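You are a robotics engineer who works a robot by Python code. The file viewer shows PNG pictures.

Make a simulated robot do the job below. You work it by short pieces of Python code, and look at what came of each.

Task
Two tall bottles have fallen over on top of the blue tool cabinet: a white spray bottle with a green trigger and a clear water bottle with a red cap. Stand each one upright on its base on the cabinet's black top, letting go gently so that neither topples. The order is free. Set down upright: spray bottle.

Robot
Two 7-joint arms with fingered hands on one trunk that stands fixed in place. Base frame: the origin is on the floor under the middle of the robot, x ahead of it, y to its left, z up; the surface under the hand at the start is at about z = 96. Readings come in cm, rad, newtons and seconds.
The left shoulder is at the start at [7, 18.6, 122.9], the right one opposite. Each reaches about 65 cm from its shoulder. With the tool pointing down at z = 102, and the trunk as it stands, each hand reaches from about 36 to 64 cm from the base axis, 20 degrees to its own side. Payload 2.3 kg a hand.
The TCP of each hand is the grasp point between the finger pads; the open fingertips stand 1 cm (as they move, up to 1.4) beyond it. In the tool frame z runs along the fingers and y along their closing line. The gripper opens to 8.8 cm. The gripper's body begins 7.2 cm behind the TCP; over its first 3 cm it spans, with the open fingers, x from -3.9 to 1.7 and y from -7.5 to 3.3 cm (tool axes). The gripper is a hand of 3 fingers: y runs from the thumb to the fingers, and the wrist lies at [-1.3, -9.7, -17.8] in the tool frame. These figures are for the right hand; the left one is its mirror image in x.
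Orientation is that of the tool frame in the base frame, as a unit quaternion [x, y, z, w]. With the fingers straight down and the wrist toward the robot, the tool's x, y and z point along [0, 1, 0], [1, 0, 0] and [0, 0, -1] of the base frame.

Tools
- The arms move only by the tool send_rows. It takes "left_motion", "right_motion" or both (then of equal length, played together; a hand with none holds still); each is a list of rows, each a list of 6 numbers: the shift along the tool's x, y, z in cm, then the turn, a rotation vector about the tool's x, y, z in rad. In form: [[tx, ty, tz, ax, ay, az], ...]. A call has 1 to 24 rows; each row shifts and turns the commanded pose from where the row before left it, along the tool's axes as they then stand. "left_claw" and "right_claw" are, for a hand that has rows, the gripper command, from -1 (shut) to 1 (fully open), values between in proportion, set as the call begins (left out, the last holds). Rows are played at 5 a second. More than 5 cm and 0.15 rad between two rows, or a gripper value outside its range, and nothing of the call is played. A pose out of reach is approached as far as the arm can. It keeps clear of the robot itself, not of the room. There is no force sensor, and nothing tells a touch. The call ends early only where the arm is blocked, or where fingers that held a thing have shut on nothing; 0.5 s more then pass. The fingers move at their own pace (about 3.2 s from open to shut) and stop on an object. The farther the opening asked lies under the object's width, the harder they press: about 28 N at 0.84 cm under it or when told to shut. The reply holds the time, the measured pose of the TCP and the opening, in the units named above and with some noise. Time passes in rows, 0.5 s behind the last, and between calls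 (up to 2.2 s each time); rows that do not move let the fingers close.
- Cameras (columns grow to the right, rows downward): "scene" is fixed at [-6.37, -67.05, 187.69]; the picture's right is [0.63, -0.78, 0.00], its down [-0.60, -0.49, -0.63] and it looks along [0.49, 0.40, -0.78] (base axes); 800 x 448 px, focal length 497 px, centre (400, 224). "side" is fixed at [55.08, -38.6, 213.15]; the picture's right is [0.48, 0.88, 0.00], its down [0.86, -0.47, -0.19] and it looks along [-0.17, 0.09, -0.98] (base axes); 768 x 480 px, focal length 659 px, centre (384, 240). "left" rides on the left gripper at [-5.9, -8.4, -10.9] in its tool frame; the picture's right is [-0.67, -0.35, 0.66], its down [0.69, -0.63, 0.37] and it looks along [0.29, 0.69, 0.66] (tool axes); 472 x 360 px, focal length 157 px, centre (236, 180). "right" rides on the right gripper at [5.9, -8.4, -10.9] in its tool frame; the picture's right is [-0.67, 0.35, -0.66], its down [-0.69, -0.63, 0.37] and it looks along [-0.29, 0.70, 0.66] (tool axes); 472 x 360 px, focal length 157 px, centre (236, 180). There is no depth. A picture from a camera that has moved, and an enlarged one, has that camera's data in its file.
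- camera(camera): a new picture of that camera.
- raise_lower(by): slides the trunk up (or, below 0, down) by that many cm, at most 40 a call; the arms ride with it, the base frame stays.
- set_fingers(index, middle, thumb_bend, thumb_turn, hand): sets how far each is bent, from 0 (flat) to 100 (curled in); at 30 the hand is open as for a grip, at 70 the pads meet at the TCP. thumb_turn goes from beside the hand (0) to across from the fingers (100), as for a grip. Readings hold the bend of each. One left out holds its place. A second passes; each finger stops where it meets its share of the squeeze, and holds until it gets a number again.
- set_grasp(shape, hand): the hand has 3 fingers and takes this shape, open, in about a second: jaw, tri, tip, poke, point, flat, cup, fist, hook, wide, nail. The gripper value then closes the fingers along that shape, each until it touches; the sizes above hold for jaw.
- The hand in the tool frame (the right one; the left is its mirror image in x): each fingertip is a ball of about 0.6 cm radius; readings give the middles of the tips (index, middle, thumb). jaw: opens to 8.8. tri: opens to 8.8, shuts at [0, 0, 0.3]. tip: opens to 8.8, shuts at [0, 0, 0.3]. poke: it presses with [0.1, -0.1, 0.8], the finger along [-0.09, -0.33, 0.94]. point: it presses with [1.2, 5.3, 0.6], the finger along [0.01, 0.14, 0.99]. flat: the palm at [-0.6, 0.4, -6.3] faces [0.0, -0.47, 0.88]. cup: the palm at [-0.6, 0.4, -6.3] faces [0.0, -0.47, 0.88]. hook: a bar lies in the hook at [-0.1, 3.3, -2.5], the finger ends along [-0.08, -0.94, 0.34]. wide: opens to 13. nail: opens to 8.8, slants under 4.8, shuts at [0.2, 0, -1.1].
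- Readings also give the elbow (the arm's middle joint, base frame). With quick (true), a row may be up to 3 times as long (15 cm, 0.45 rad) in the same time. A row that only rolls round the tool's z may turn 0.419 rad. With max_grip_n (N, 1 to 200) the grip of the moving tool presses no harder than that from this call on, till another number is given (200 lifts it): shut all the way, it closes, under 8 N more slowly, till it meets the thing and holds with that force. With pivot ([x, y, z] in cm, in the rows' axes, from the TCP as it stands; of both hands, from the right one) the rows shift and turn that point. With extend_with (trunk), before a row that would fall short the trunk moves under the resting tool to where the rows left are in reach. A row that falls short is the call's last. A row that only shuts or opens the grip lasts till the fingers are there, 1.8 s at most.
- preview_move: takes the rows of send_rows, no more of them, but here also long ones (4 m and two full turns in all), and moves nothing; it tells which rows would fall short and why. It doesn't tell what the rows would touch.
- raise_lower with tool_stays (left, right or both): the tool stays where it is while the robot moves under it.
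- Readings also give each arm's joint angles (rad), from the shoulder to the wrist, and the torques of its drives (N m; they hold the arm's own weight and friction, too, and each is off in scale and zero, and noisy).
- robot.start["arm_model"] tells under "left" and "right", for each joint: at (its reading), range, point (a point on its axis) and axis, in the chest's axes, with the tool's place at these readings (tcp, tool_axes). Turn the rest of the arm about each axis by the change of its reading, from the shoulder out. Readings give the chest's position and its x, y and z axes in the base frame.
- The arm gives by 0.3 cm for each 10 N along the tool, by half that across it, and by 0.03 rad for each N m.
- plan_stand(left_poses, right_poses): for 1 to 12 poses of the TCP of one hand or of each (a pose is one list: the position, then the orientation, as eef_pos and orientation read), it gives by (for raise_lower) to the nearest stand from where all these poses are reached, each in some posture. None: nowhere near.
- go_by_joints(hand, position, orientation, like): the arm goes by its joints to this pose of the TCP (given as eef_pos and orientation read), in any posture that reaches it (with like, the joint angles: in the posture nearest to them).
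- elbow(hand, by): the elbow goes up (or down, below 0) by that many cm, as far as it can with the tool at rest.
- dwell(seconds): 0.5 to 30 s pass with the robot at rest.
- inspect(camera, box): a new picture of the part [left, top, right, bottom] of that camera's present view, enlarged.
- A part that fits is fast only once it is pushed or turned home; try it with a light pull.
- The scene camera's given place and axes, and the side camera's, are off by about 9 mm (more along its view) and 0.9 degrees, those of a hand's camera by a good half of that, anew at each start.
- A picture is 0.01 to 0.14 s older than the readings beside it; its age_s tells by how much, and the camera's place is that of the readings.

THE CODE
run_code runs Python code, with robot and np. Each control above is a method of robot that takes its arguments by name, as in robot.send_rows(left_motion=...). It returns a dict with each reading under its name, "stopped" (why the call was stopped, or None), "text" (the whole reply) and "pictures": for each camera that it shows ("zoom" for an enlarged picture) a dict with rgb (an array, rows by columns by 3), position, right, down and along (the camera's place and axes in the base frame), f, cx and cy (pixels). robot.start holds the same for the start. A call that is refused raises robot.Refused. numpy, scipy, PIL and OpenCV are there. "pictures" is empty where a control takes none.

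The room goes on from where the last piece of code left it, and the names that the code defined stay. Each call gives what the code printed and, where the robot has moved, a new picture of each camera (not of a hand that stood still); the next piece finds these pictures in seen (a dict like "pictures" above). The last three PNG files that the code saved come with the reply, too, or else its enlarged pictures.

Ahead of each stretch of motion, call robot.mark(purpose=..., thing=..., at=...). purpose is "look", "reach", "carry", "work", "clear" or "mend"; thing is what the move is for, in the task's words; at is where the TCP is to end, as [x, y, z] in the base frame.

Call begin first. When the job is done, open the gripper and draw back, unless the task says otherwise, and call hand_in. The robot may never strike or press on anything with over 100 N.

Request:
begin()

```text
The code runs in /workdir/runs/start0.
t: 0.0
left_eef_pos: [32.95, -0.77, 134.95]
left_orientation: [0.706, 0.708, -0.001, -0.001]
left_finger_gap: 8.75
left_shape: jaw
left_bend: [30.0, 30.0, 30.0, 97.0]
left_fingertips: [[-0.5, 4.86, 0.1], [0.87, 5.04, 0.22], [0.05, -5.08, 0.06]]
left_joint angles: [2.695, 0.115, 1.504, 1.267, 2.028, 1.703, -1.974]
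left_joint torques: [3.56, 1.55, 1.29, -1.8, -0.33, -0.17, 0.01]
left_elbow: [16.84, 18.74, 143.47]
right_eef_pos: [26.95, -35.79, 129.23]
right_orientation: [0.707, 0.707, 0.0, -0.001]
right_finger_gap: 8.76
right_shape: jaw
right_bend: [30.0, 30.0, 30.0, 97.0]
right_fingertips: [[0.51, 4.93, 0.19], [-0.9, 4.96, 0.25], [-0.02, -5.01, 0.12]]
right_joint angles: [2.923, -0.202, -1.384, 1.751, -2.248, 1.443, 1.705]
right_joint torques: [2.28, -1.6, -0.64, -2.44, 0.4, -0.02, 0.03]
right_elbow: [12.35, -16.15, 145.18]
trunk travel left (down, up): [-78.7, 5.3]
chest position: [0.42, -0.25, 122.98]
chest axes: [[1.0, 0.0004, -0.0028], [-0.0004, 1.0, 0.0017], [0.0028, -0.0017, 1.0]]
at 0 s; pictures: scene, right, left, side
```

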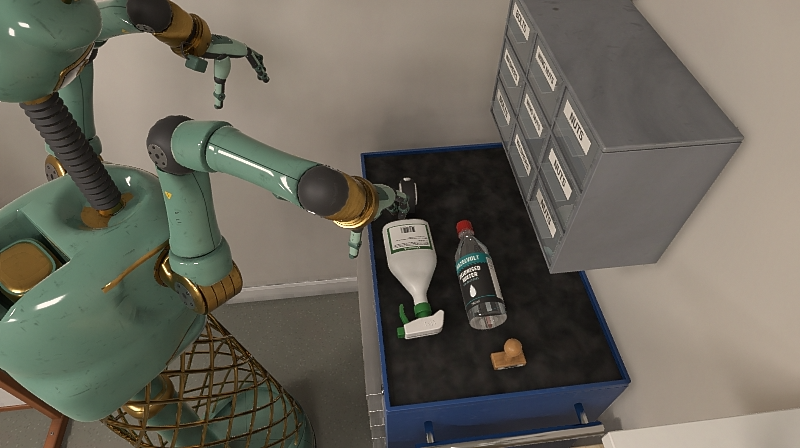

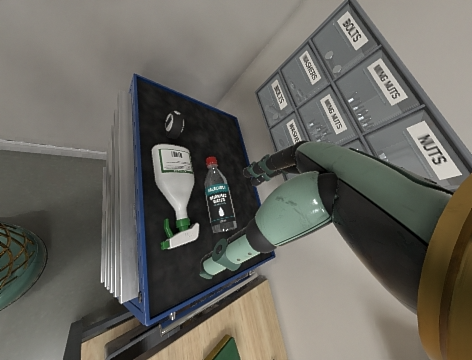

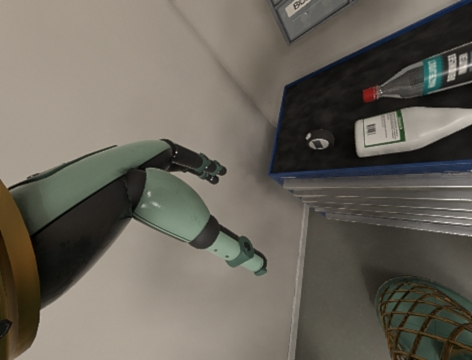

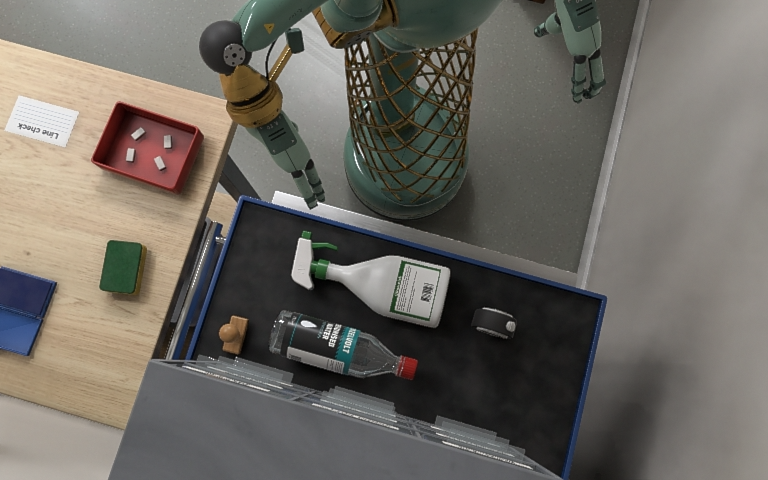

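```python
import numpy as np, json
from PIL import Image
print(robot.start.keys())
print(robot.start['arm_model'])
for k,p in robot.start['pictures'].items():
    print(k,{a:(b if a!='rgb' else b.shape) for a,b in p.items()})
z1=robot.inspect(camera='side',box=[240,200,480,400])
z2=robot.inspect(camera='scene',box=[350,170,570,380])
z3=robot.inspect(camera='right',box=[120,90,280,270])
print(z1['text'])
```

```text
dict_keys(['stopped', 'text', 't', 'left_eef_pos', 'left_orientation', 'left_finger_gap', 'left_shape', 'left_bend', 'left_fingertips', 'left_joint angles', 'left_joint torques', 'left_elbow', 'right_eef_pos', 'right_orientation', 'right_finger_gap', 'right_shape', 'right_bend', 'right_fingertips', 'right_joint angles', 'right_joint torques', 'right_elbow', 'trunk travel left (down, up)', 'chest position', 'chest axes', 'pictures', 'arm_model'])
{'left': {'at': [2.69566, 0.11554, 1.505, 1.26693, 2.02877, 1.70257, -1.97309], 'range': [[-1.15192, 2.96706], [-0.40143, 2.56563], [-2.56563, 2.56563], [0.03491, 2.51327], [-2.86234, 2.86234], [-2.00713, 2.00713], [-3.00197, 3.00197]], 'point': [[6.66, 13.42, -0.03], [6.66, 18.8, -0.04], [9.58, 19.6, 6.12], [16.65, 19.19, 20.66], [19.08, 13.97, 24.9], [22.4, 0.89, 29.81], [25.72, 0.88, 25.43]], 'axis': [[0.0, -1.0, 0.0017], [-0.9034, 0.0007, 0.4288], [-0.426, -0.1168, -0.8972], [0.8982, 0.0646, -0.4349], [-0.2312, 0.9107, -0.3423], [0.7325, 0.3945, 0.5548], [-0.6043, 0.0017, 0.7967]], 'slides': [False, False, False, False, False, False, False], 'tcp': [32.14, -0.42, 12.06], 'tool_axes': [[-0.0015, 1.0, -0.0033], [1.0, 0.0015, 0.0032], [0.0032, -0.0033, -1.0]]}, 'right': {'at': [2.92343, -0.20211, -1.38352, 1.75004, -2.24886, 1.44321, 1.70501], 'range': [[-1.15192, 2.96706], [-0.40143, 2.56563], [-2.56563, 2.56563], [0.03491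, 2.51327], [-2.86234, 2.86234], [-2.00713, 2.00713], [-3.00197, 3.00197]], 'point': [[6.66, -13.02, 0.01], [6.66, -18.39, 0.02], [8.09, -17.0, 6.59], [11.96, -15.98, 22.27], [13.76, -22.56, 24.37], [16.39, -36.67, 24.1], [19.72, -36.68, 19.73]], 'axis': [[0.0, -1.0, 0.0017], [0.9769, -0.0004, -0.2137], [0.2094, 0.2023, 0.9567], [0.9518, 0.1819, -0.2468], [0.183, -0.9829, -0.0185], [0.7886, 0.1355, 0.5998], [0.6056, -0.0017, -0.7958]], 'slides': [False, False, False, False, False, False, False], 'tcp': [26.16, -35.44, 6.37], 'tool_axes': [[-0.0004, 1.0, -0.0024], [1.0, 0.0004, 0.0047], [0.0047, -0.0024, -1.0]]}}
scene {'position': array([ -6.37, -67.05, 187.69]), 'right': array([ 0.6316, -0.7753,  0.    ]), 'down': array([-0.6039, -0.4919, -0.6272]), 'along': array([ 0.4862,  0.3961, -0.7789]), 'f': 497.4, 'cx': 400.0, 'cy': 224.0, 'age_s': 0.128, 'rgb': (448, 800, 3)}
right {'position': array([ 18.54, -29.93, 140.1 ]), 'right': array([ 0.3496, -0.6692,  0.6558]), 'down': array([-0.6279, -0.6868, -0.3661]), 'along': array([ 0.6954, -0.2837, -0.6603]), 'f': 156.6, 'cx': 236.0, 'cy': 180.0, 'age_s': 0.139, 'rgb': (360, 472, 3)}
left {'position': array([ 24.5 ,  -6.9 , 145.79]), 'right': array([-0.3493, -0.6696, -0.6555]), 'down': array([-0.6302,  0.6856, -0.3645]), 'along': array([ 0.6935,  0.2858, -0.6614]), 'f': 156.6, 'cx': 236.0, 'cy': 180.0, 'age_s': 0.111, 'rgb': (360, 472, 3)}
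side {'position': array([ 55.08, -38.6 , 213.15]), 'right': array([0.4777, 0.8785, 0.    ]), 'down': array([ 0.8623, -0.4689, -0.1915]), 'along': array([-0.1683,  0.0915, -0.9815]), 'f': 659.4, 'cx': 384.0, 'cy': 240.0, 'age_s': 0.126, 'rgb': (480, 768, 3)}
2.40 times; it has an f, cx and cy of its own
at 0 s; pictures: 002_zoom.png, 003_zoom.png, 004_zoom.png
```

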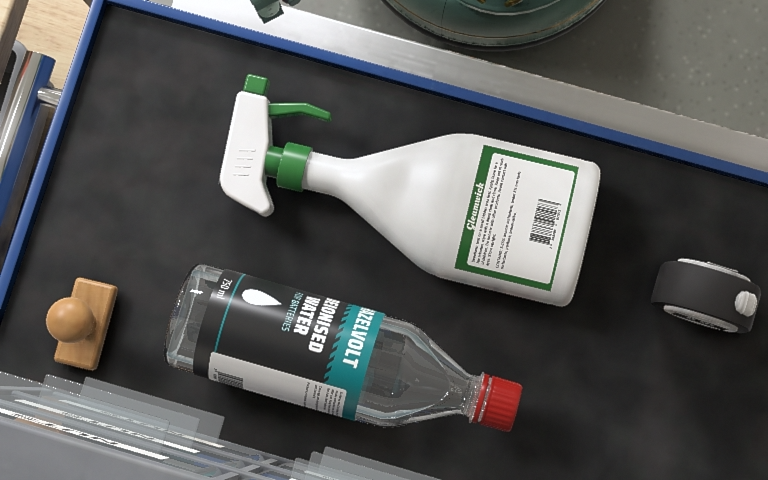

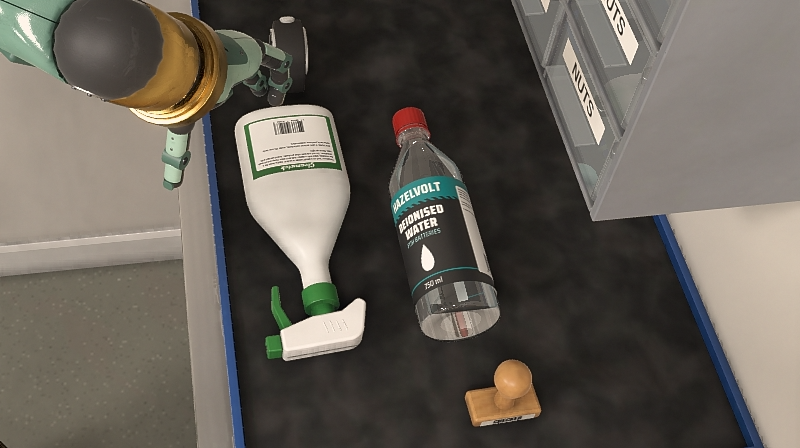

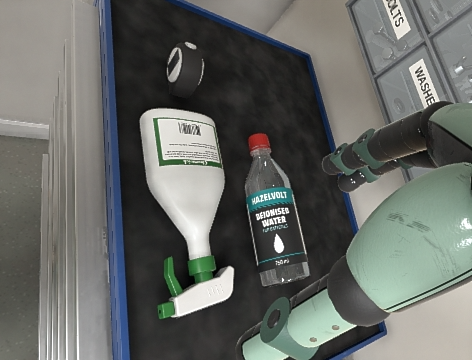

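```python
P=robot.start['pictures']
Z={'side':z1['pictures']['zoom'],'scene':z2['pictures']['zoom'],'right':z3['pictures']['zoom']}
def ray(p,u,v):
    d=np.array(p['along'])+np.array(p['right'])*(u-p['cx'])/p['f']+np.array(p['down'])*(v-p['cy'])/p['f']
    return np.array(p['position'],float),d/np.linalg.norm(d)
def onz(p,u,v,z):
    o,d=ray(p,u,v); return o+d*(z-o[2])/d[2]
def tri(*obs):
    A=np.zeros((3,3));b=np.zeros(3);rs=[]
    for p,u,v in obs:
        o,d=ray(p,u,v);M=np.eye(3)-np.outer(d,d);A+=M;b+=M@o;rs.append((o,M))
    x=np.linalg.solve(A,b)
    return x.round(2),[round(float(np.linalg.norm(M@(x-o))),2) for o,M in rs]
def proj(p,X):
    d=np.array(X,float)-p['position']; z=d@p['along']
    return np.array([p['cx']+p['f']*(d@p['right'])/z,p['cy']+p['f']*(d@p['down'])/z]).T
print('corner near-right',tri((P['side'],241,197),(P['scene'],386,408),(P['right'],145,325)))
print('corner near-left',tri((P['side'],606,297),(P['scene'],361,153),(P['right'],134,74),(P['left'],271,175)))
print('corner far-left',tri((P['scene'],503,144),(P['right'],237,117),(P['left'],285,85)))
print('corner far-right',tri((P['scene'],630,381),(P['right'],274,256)))
print('cap top',tri((Z['side'],519,408),(Z['scene'],408,113),(Z['right'],258,137)))
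print('nozzle',tri((Z['side'],256,76),(Z['scene'],266,348),(Z['right'],159,311)))
print('trigger tip',tri((Z['side'],330,117),(Z['scene'],275,288),(Z['right'],169,258)))
print('spray collar',tri((Z['side'],293,166),(Z['scene'],320,297),(Z['right'],201,266)))
print('barcode',tri((Z['side'],546,222),(Z['scene'],289,127),(Z['right'],190,129)))
print('label corners')
print(tri((Z['side'],484,146),(Z['scene'],252,180),(Z['right'],159,167)))
print(tri((Z['side'],456,268),(Z['scene'],343,169),(Z['right'],223,168)))
print(tri((Z['side'],579,167),(Z['scene'],245,124),(Z['right'],153,118)))
print(tri((Z['side'],551,291),(Z['scene'],329,116),(Z['right'],214,125)))
print('stamp knob',tri((Z['side'],69,320),(Z['scene'],513,379)))
print('drop',tri((Z['side'],260,297),(Z['scene'],427,259),(Z['right'],279,244)))
print('tape button',tri((Z['side'],746,302),(Z['scene'],287,20),(Z['right'],191,46)))
print('wall cab lower corner',tri((P['scene'],550,273),(P['side'],200,360)))
for n in ['side','scene']:
    Image.fromarray(P[n]['rgb']).resize((1600,int(1600*P[n]['rgb'].shape[0]/P[n]['rgb'].shape[1])),Image.LANCZOS).save(n+'_big.png')
```

```text
corner near-right (array([ 15.72, -46.37,  97.41]), [0.44, 0.44, 0.07])
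corner near-left (array([62.2 ,  0.66, 98.64]), [0.75, 1.04, 0.38, 0.79])
corner far-left (array([ 82.1 , -28.93, 105.81]), [1.58, 1.8, 1.95])
corner far-right (array([ 47.59, -77.81,  98.32]), [0.17, 0.17])
cap top (array([ 57.55, -34.07, 101.2 ]), [0.29, 0.62, 0.47])
nozzle (array([ 27.76, -39.05,  99.46]), [0.2, 0.44, 0.39])
trigger tip (array([ 33.02, -35.87,  99.74]), [0.11, 0.49, 0.39])
spray collar (array([ 34.86, -39.8 ,  99.67]), [0.21, 0.44, 0.25])
barcode (array([ 47.33, -26.2 , 102.68]), [0.2, 0.66, 0.52])
label corners
(array([ 40.38, -27.18, 101.6 ]), [0.23, 0.68, 0.48])
(array([ 47.09, -33.24, 101.73]), [0.19, 0.59, 0.46])
(array([ 45.05, -22.13, 102.02]), [0.14, 0.55, 0.44])
(array([ 51.66, -28.06, 101.85]), [0.22, 0.68, 0.51])
stamp knob (array([ 37.54, -58.34, 102.29]), [0.24, 0.24])
drop (array([ 42.5 , -46.14, 103.76]), [0.23, 0.57, 0.43])
tape button (array([ 58.73, -16.93, 103.29]), [0.28, 0.8, 0.62])
wall cab lower corner (array([ 41.86, -59.04, 122.6 ]), [0.9, 0.9])
at 0 s; pictures: side_big.png, scene_big.png
```

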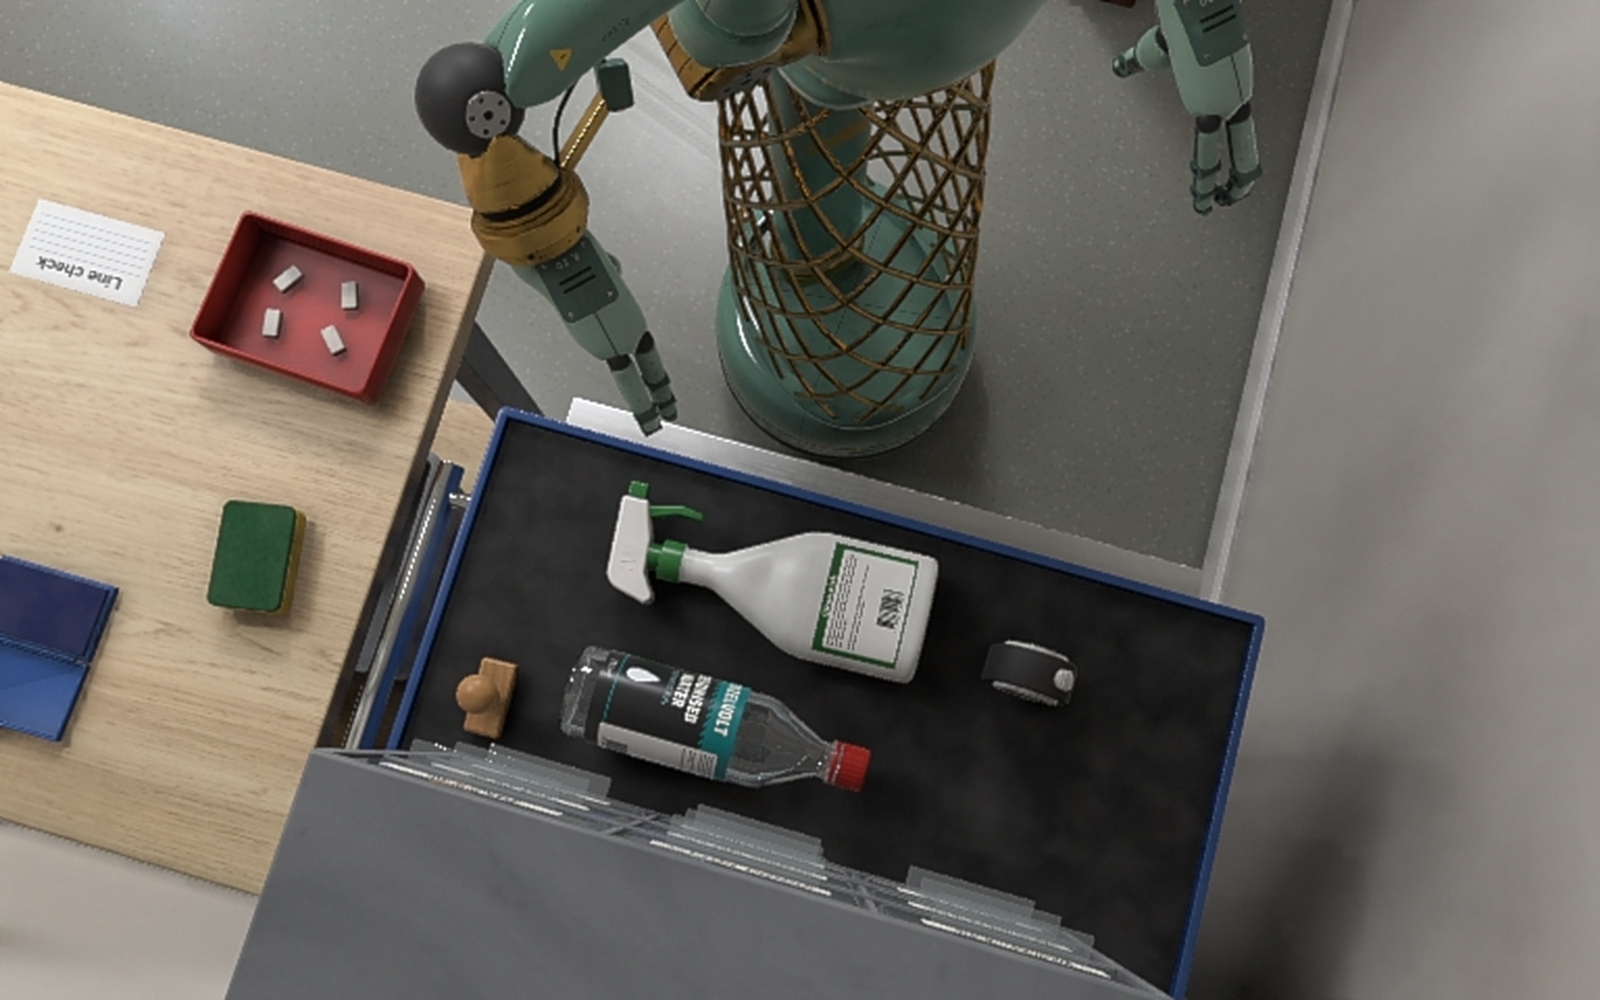

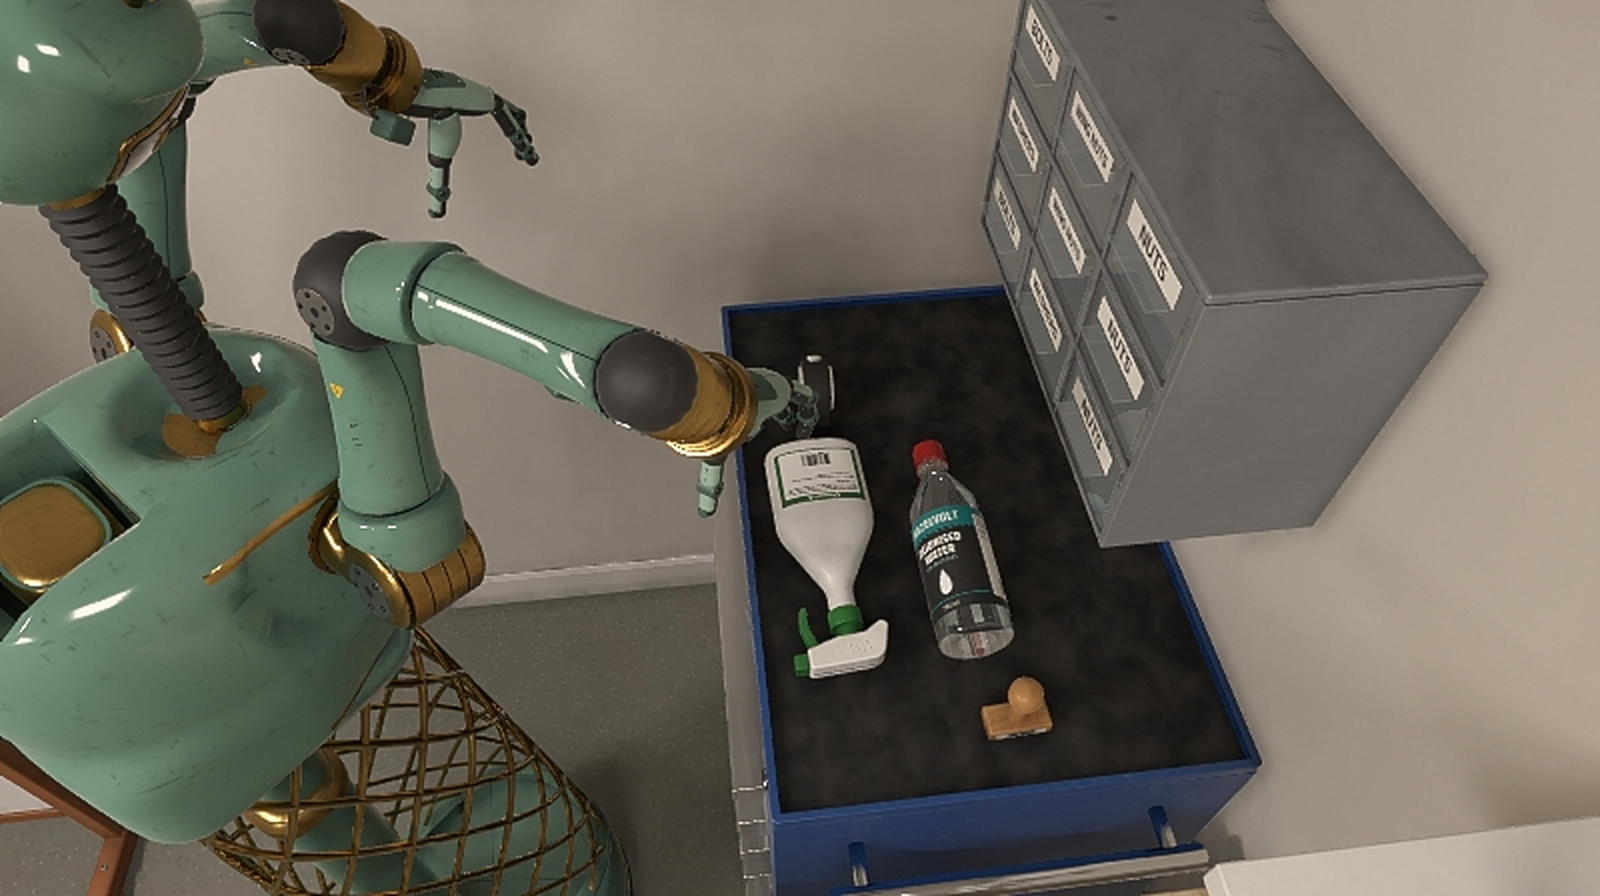

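```python
a1=robot.inspect(camera='scene',box=[160,20,294,120])
a2=robot.inspect(camera='side',box=[510,10,638,110])
a3=robot.inspect(camera='side',box=[230,110,390,215])
for a in (a1,a2,a3): print(a['text'],a['pictures']['zoom']['rgb'].shape)
```

```text
4.48 times; it has an f, cx and cy of its own (448, 800, 3)
4.80 times; it has an f, cx and cy of its own (480, 768, 3)
4.57 times; it has an f, cx and cy of its own (480, 768, 3)
at 0 s; pictures: 005_zoom.png, 006_zoom.png, 007_zoom.png
```

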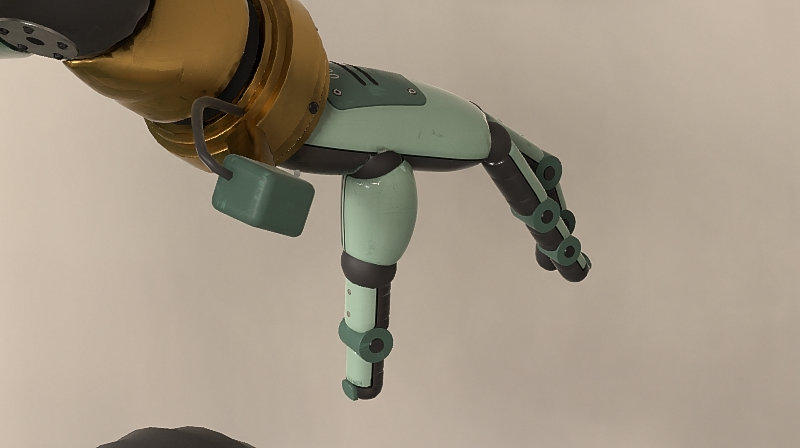

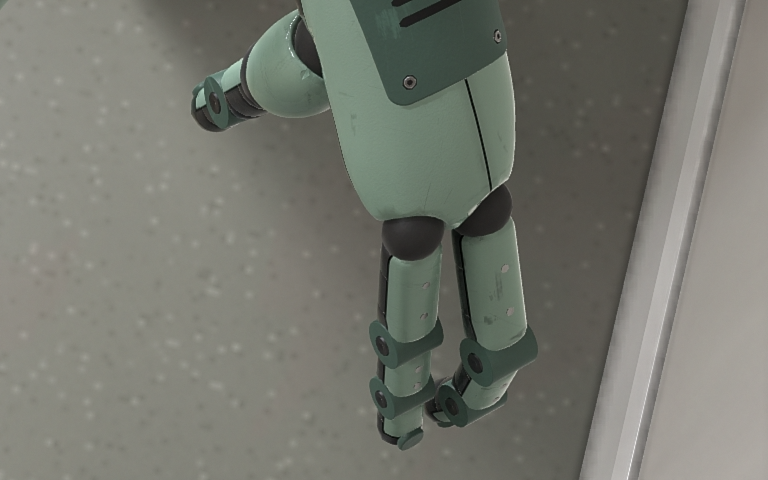

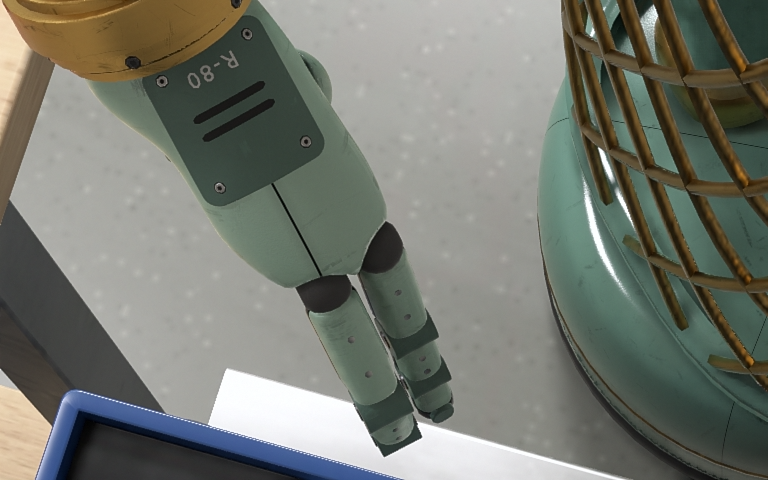

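```python
b1=robot.inspect(camera='side',box=[280,220,460,335])['pictures']['zoom']
b2=robot.inspect(camera='scene',box=[330,210,520,345])['pictures']['zoom']
b3=robot.inspect(camera='left',box=[340,50,472,170])['pictures']['zoom']
def save(p,name,s=2):
    im=Image.fromarray(p['rgb']); im.resize((im.width*s,im.height*s),Image.LANCZOS).save(name)
save(b1,'b1.png');save(b2,'b2.png');save(b3,'b3.png',3)
```

```text
at 0 s; pictures: b1.png, b2.png, b3.png
```

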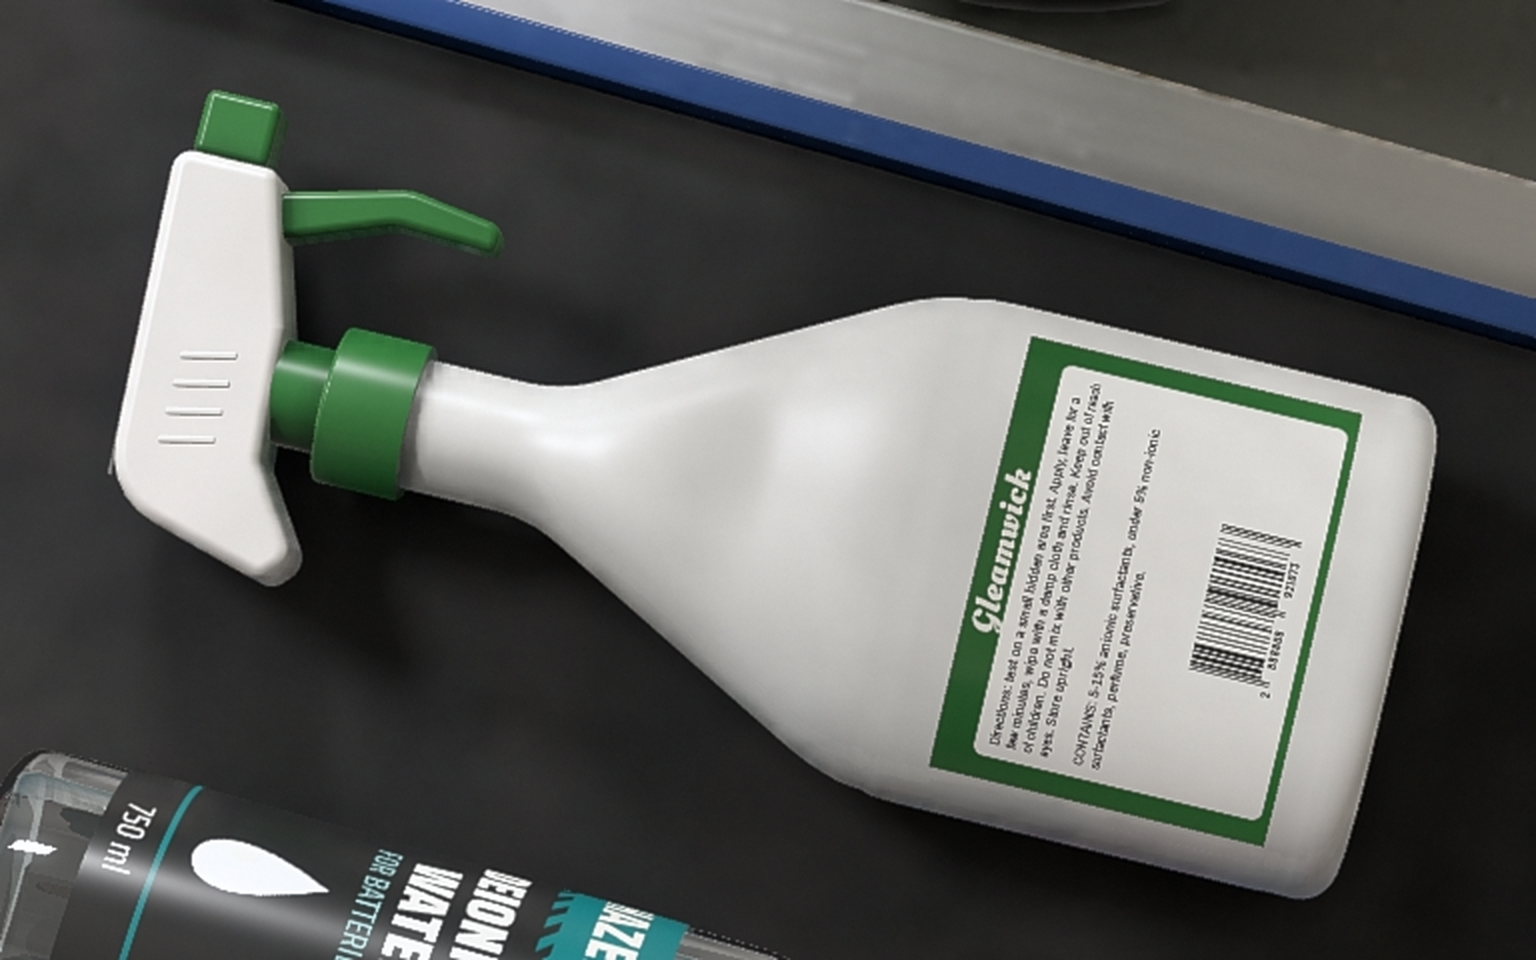

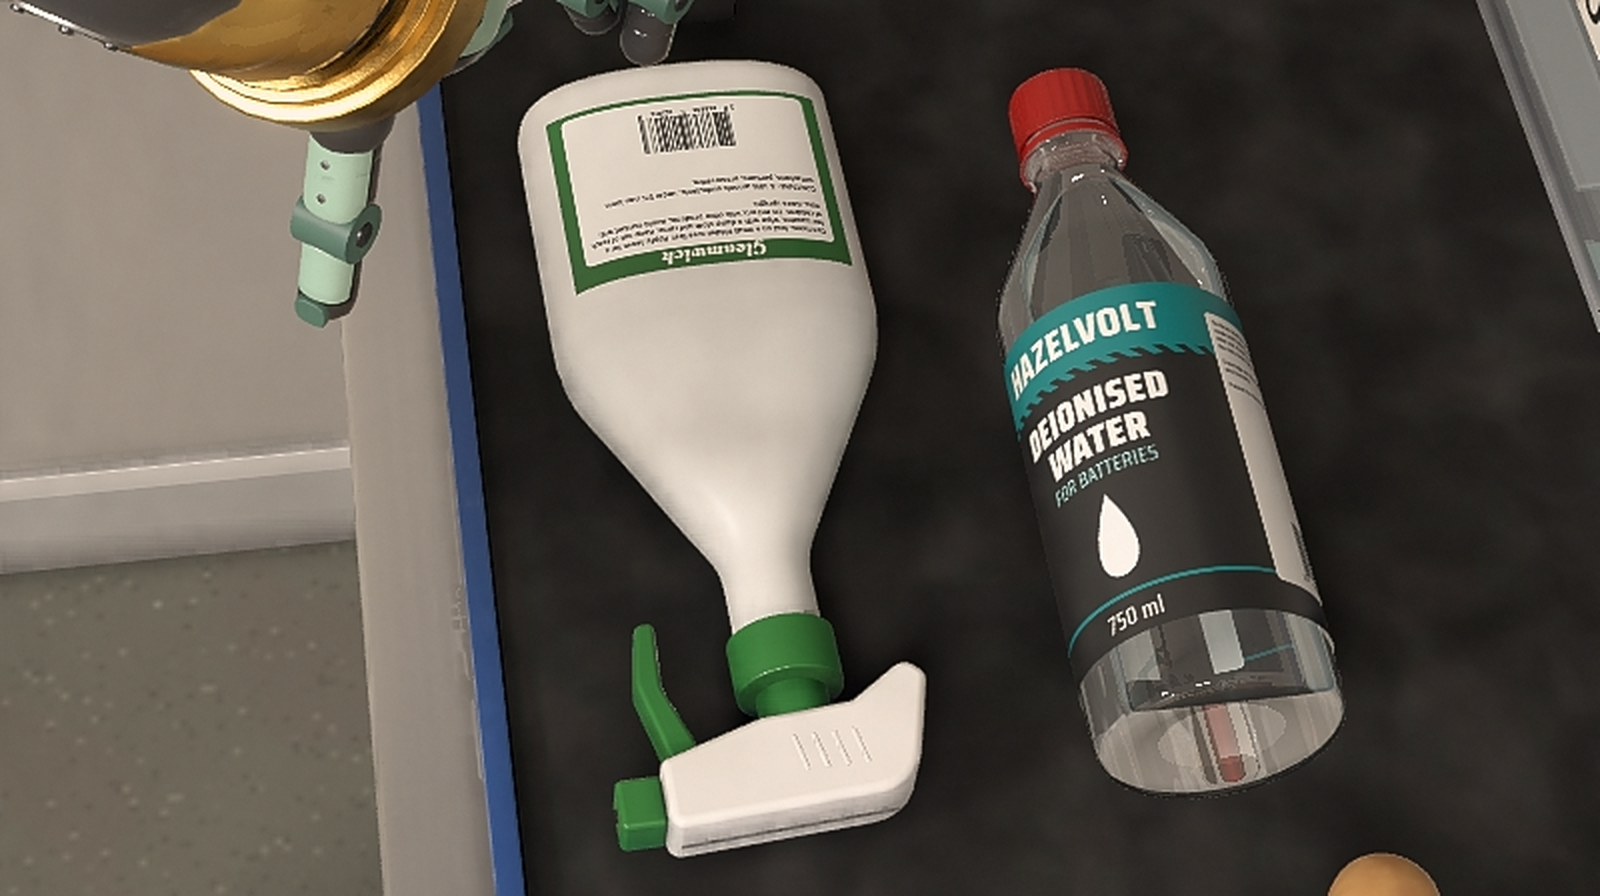

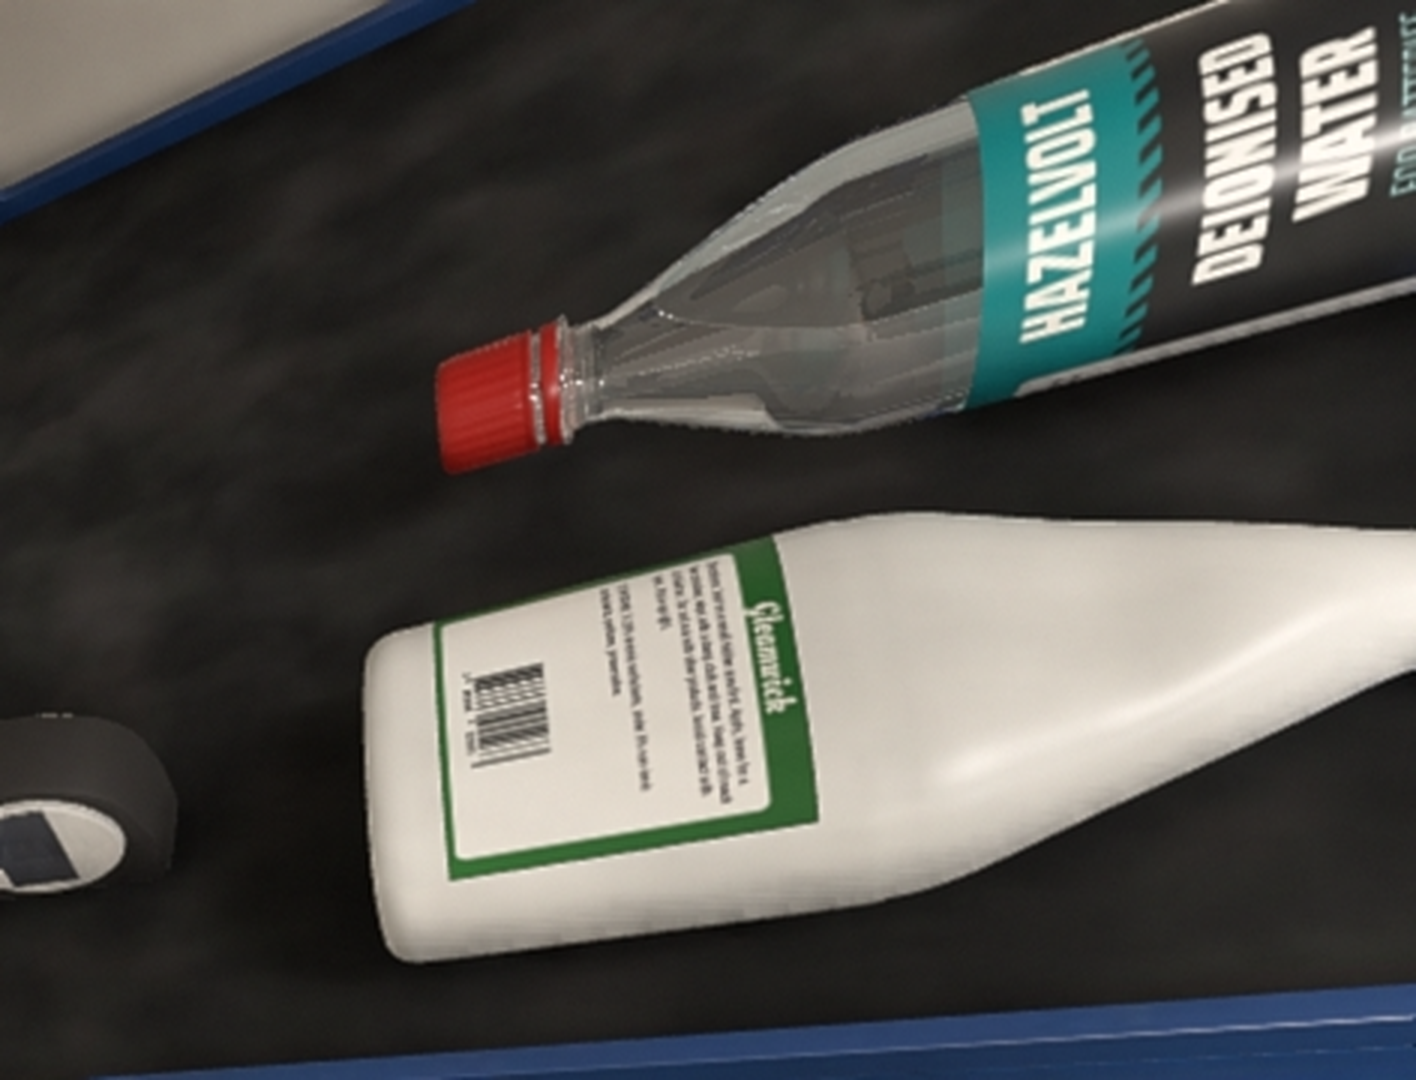

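```python
b4=robot.inspect(camera='right',box=[125,135,280,255])['pictures']['zoom']
b5=robot.inspect(camera='side',box=[255,290,430,400])['pictures']['zoom']
b6=robot.inspect(camera='scene',box=[320,140,460,265])['pictures']['zoom']
save(b4,'b4.png',3);save(b5,'b5.png');save(b6,'b6.png')
```

```text
at 0 s; pictures: b4.png, b5.png, b6.png
```

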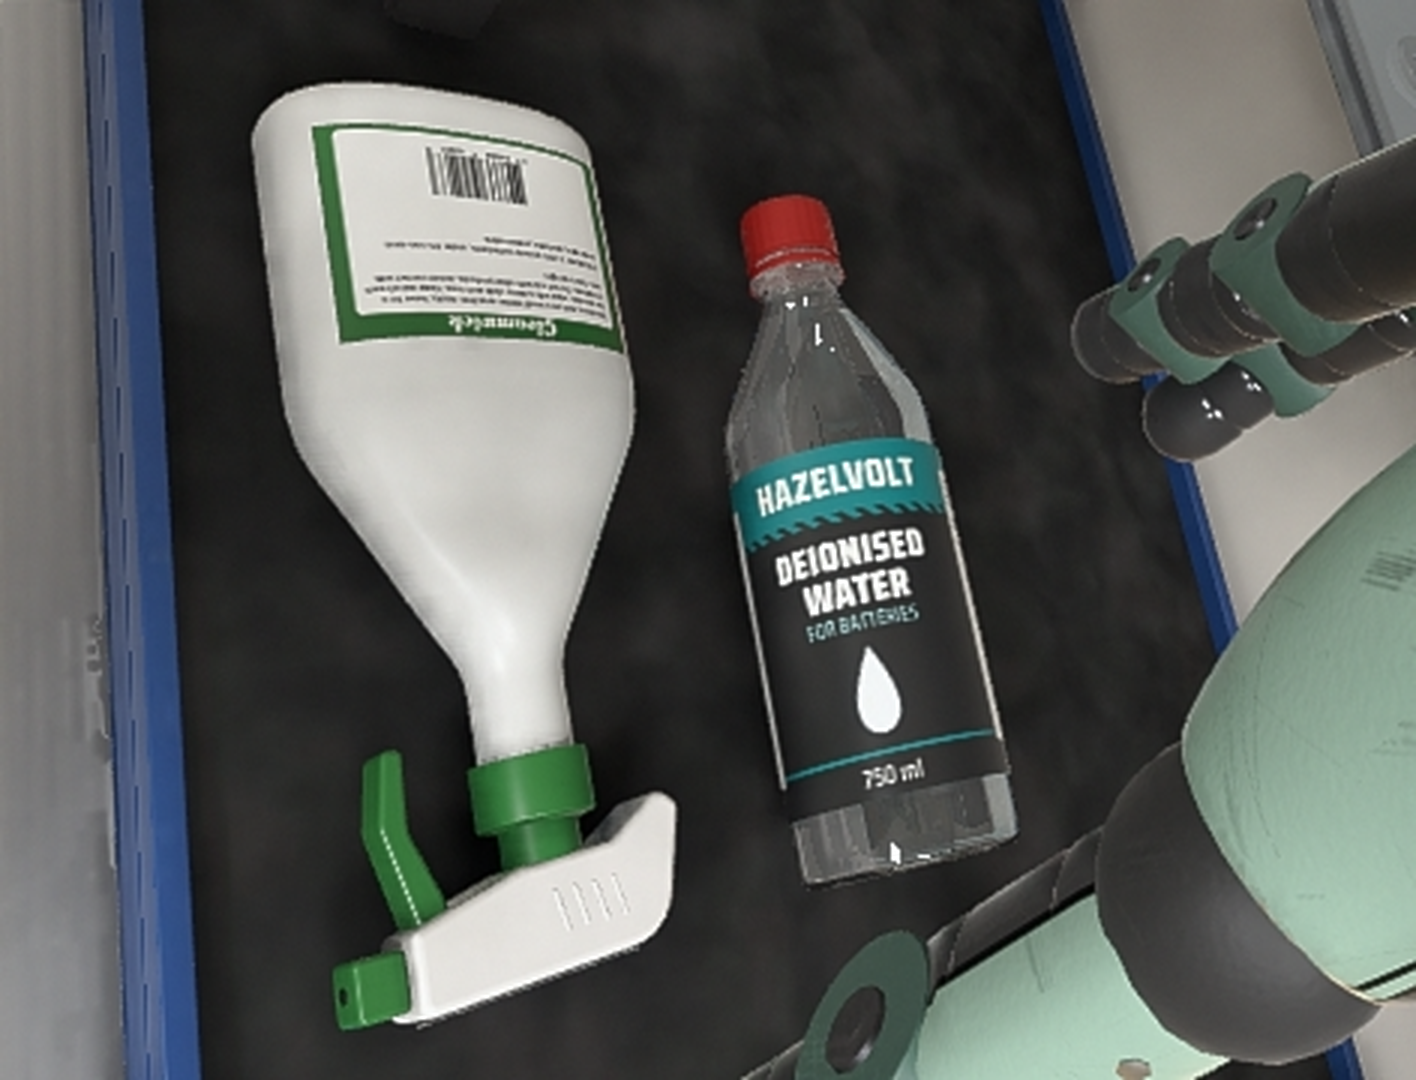

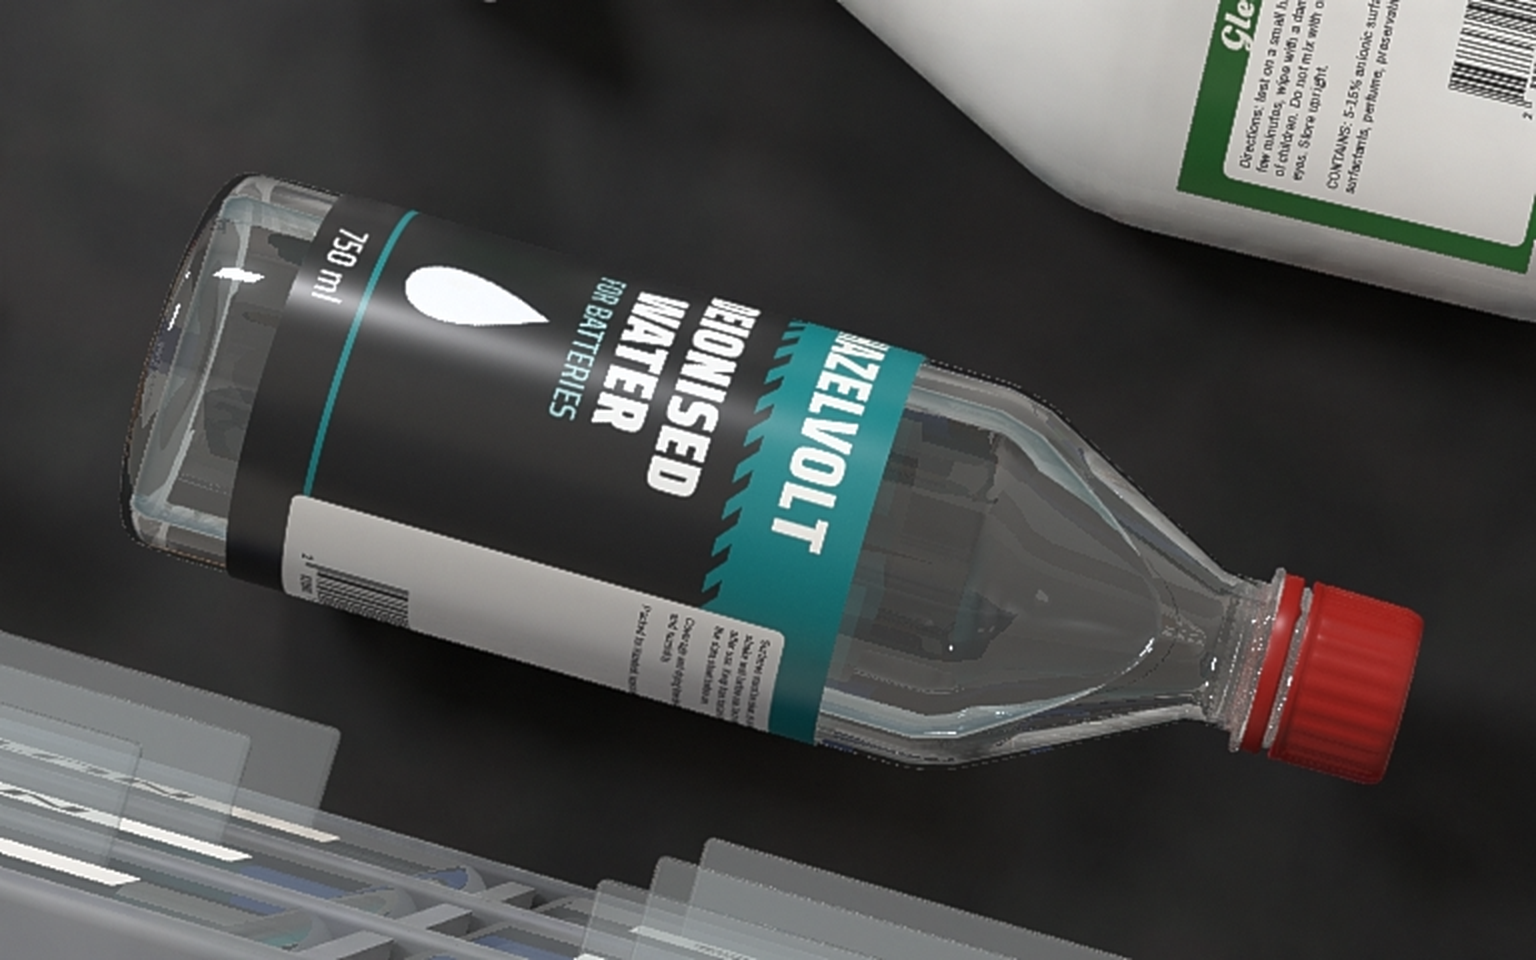

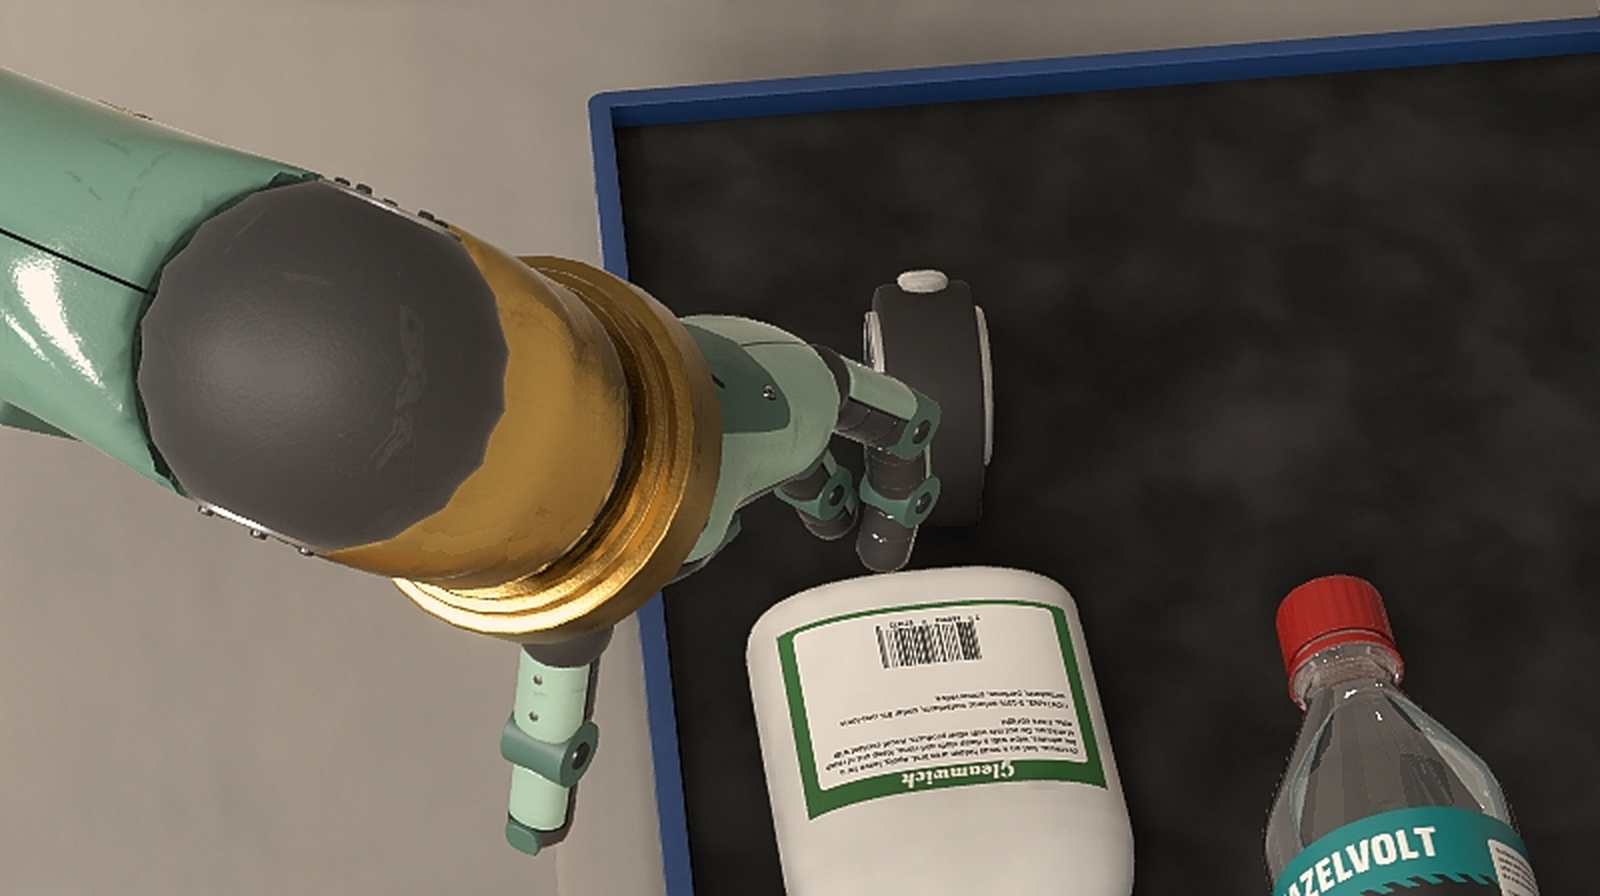

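```python
from PIL import ImageDraw
def zoomat(cam,u,v,s=6):
    h,w=P[cam]['rgb'].shape[:2]
    bw,bh=w/s,h/s
    l=min(max(u-bw/2,0),w-bw);t=min(max(v-bh/2,0),h-bh)
    return robot.inspect(camera=cam,box=[int(l),int(t),int(l+bw),int(t+bh)])['pictures']['zoom']
def tile(cam,u,v,n=240):
    p=zoomat(cam,u,v); s=p['f']/P[cam]['f']
    uu=p['cx']+(u-P[cam]['cx'])*s; vv=p['cy']+(v-P[cam]['cy'])*s
    l=int(uu-n/2);t=int(vv-n/2)
    im=Image.fromarray(p['rgb']).crop((l,t,l+n,t+n))
    q=dict(p);q['cx']=p['cx']-l;q['cy']=p['cy']-t;q['rgb']=np.array(im)
    return q
spec=[('side',241,197),('scene',386,408),('right',145,325),('side',606,297),('scene',361,153),('right',134,74),
      ('left',271,175),('right',237,117),('left',285,85),('scene',630,381),('right',274,256),('scene',550,273),
      ('scene',604,150),('side',151,360),('scene',491,110),('right',257,93),('left',291,43),('scene',657,262)]
T=[tile(*s) for s in spec]
M=Image.new('RGB',(1440,720))
for i,q in enumerate(T):
    M.paste(Image.fromarray(q['rgb']),((i%6)*240,(i//6)*240))
    q['cx']+=(i%6)*240;q['cy']+=(i//6)*240
M.save('m.png')
```

```text
at 0 s; pictures: m.png
```

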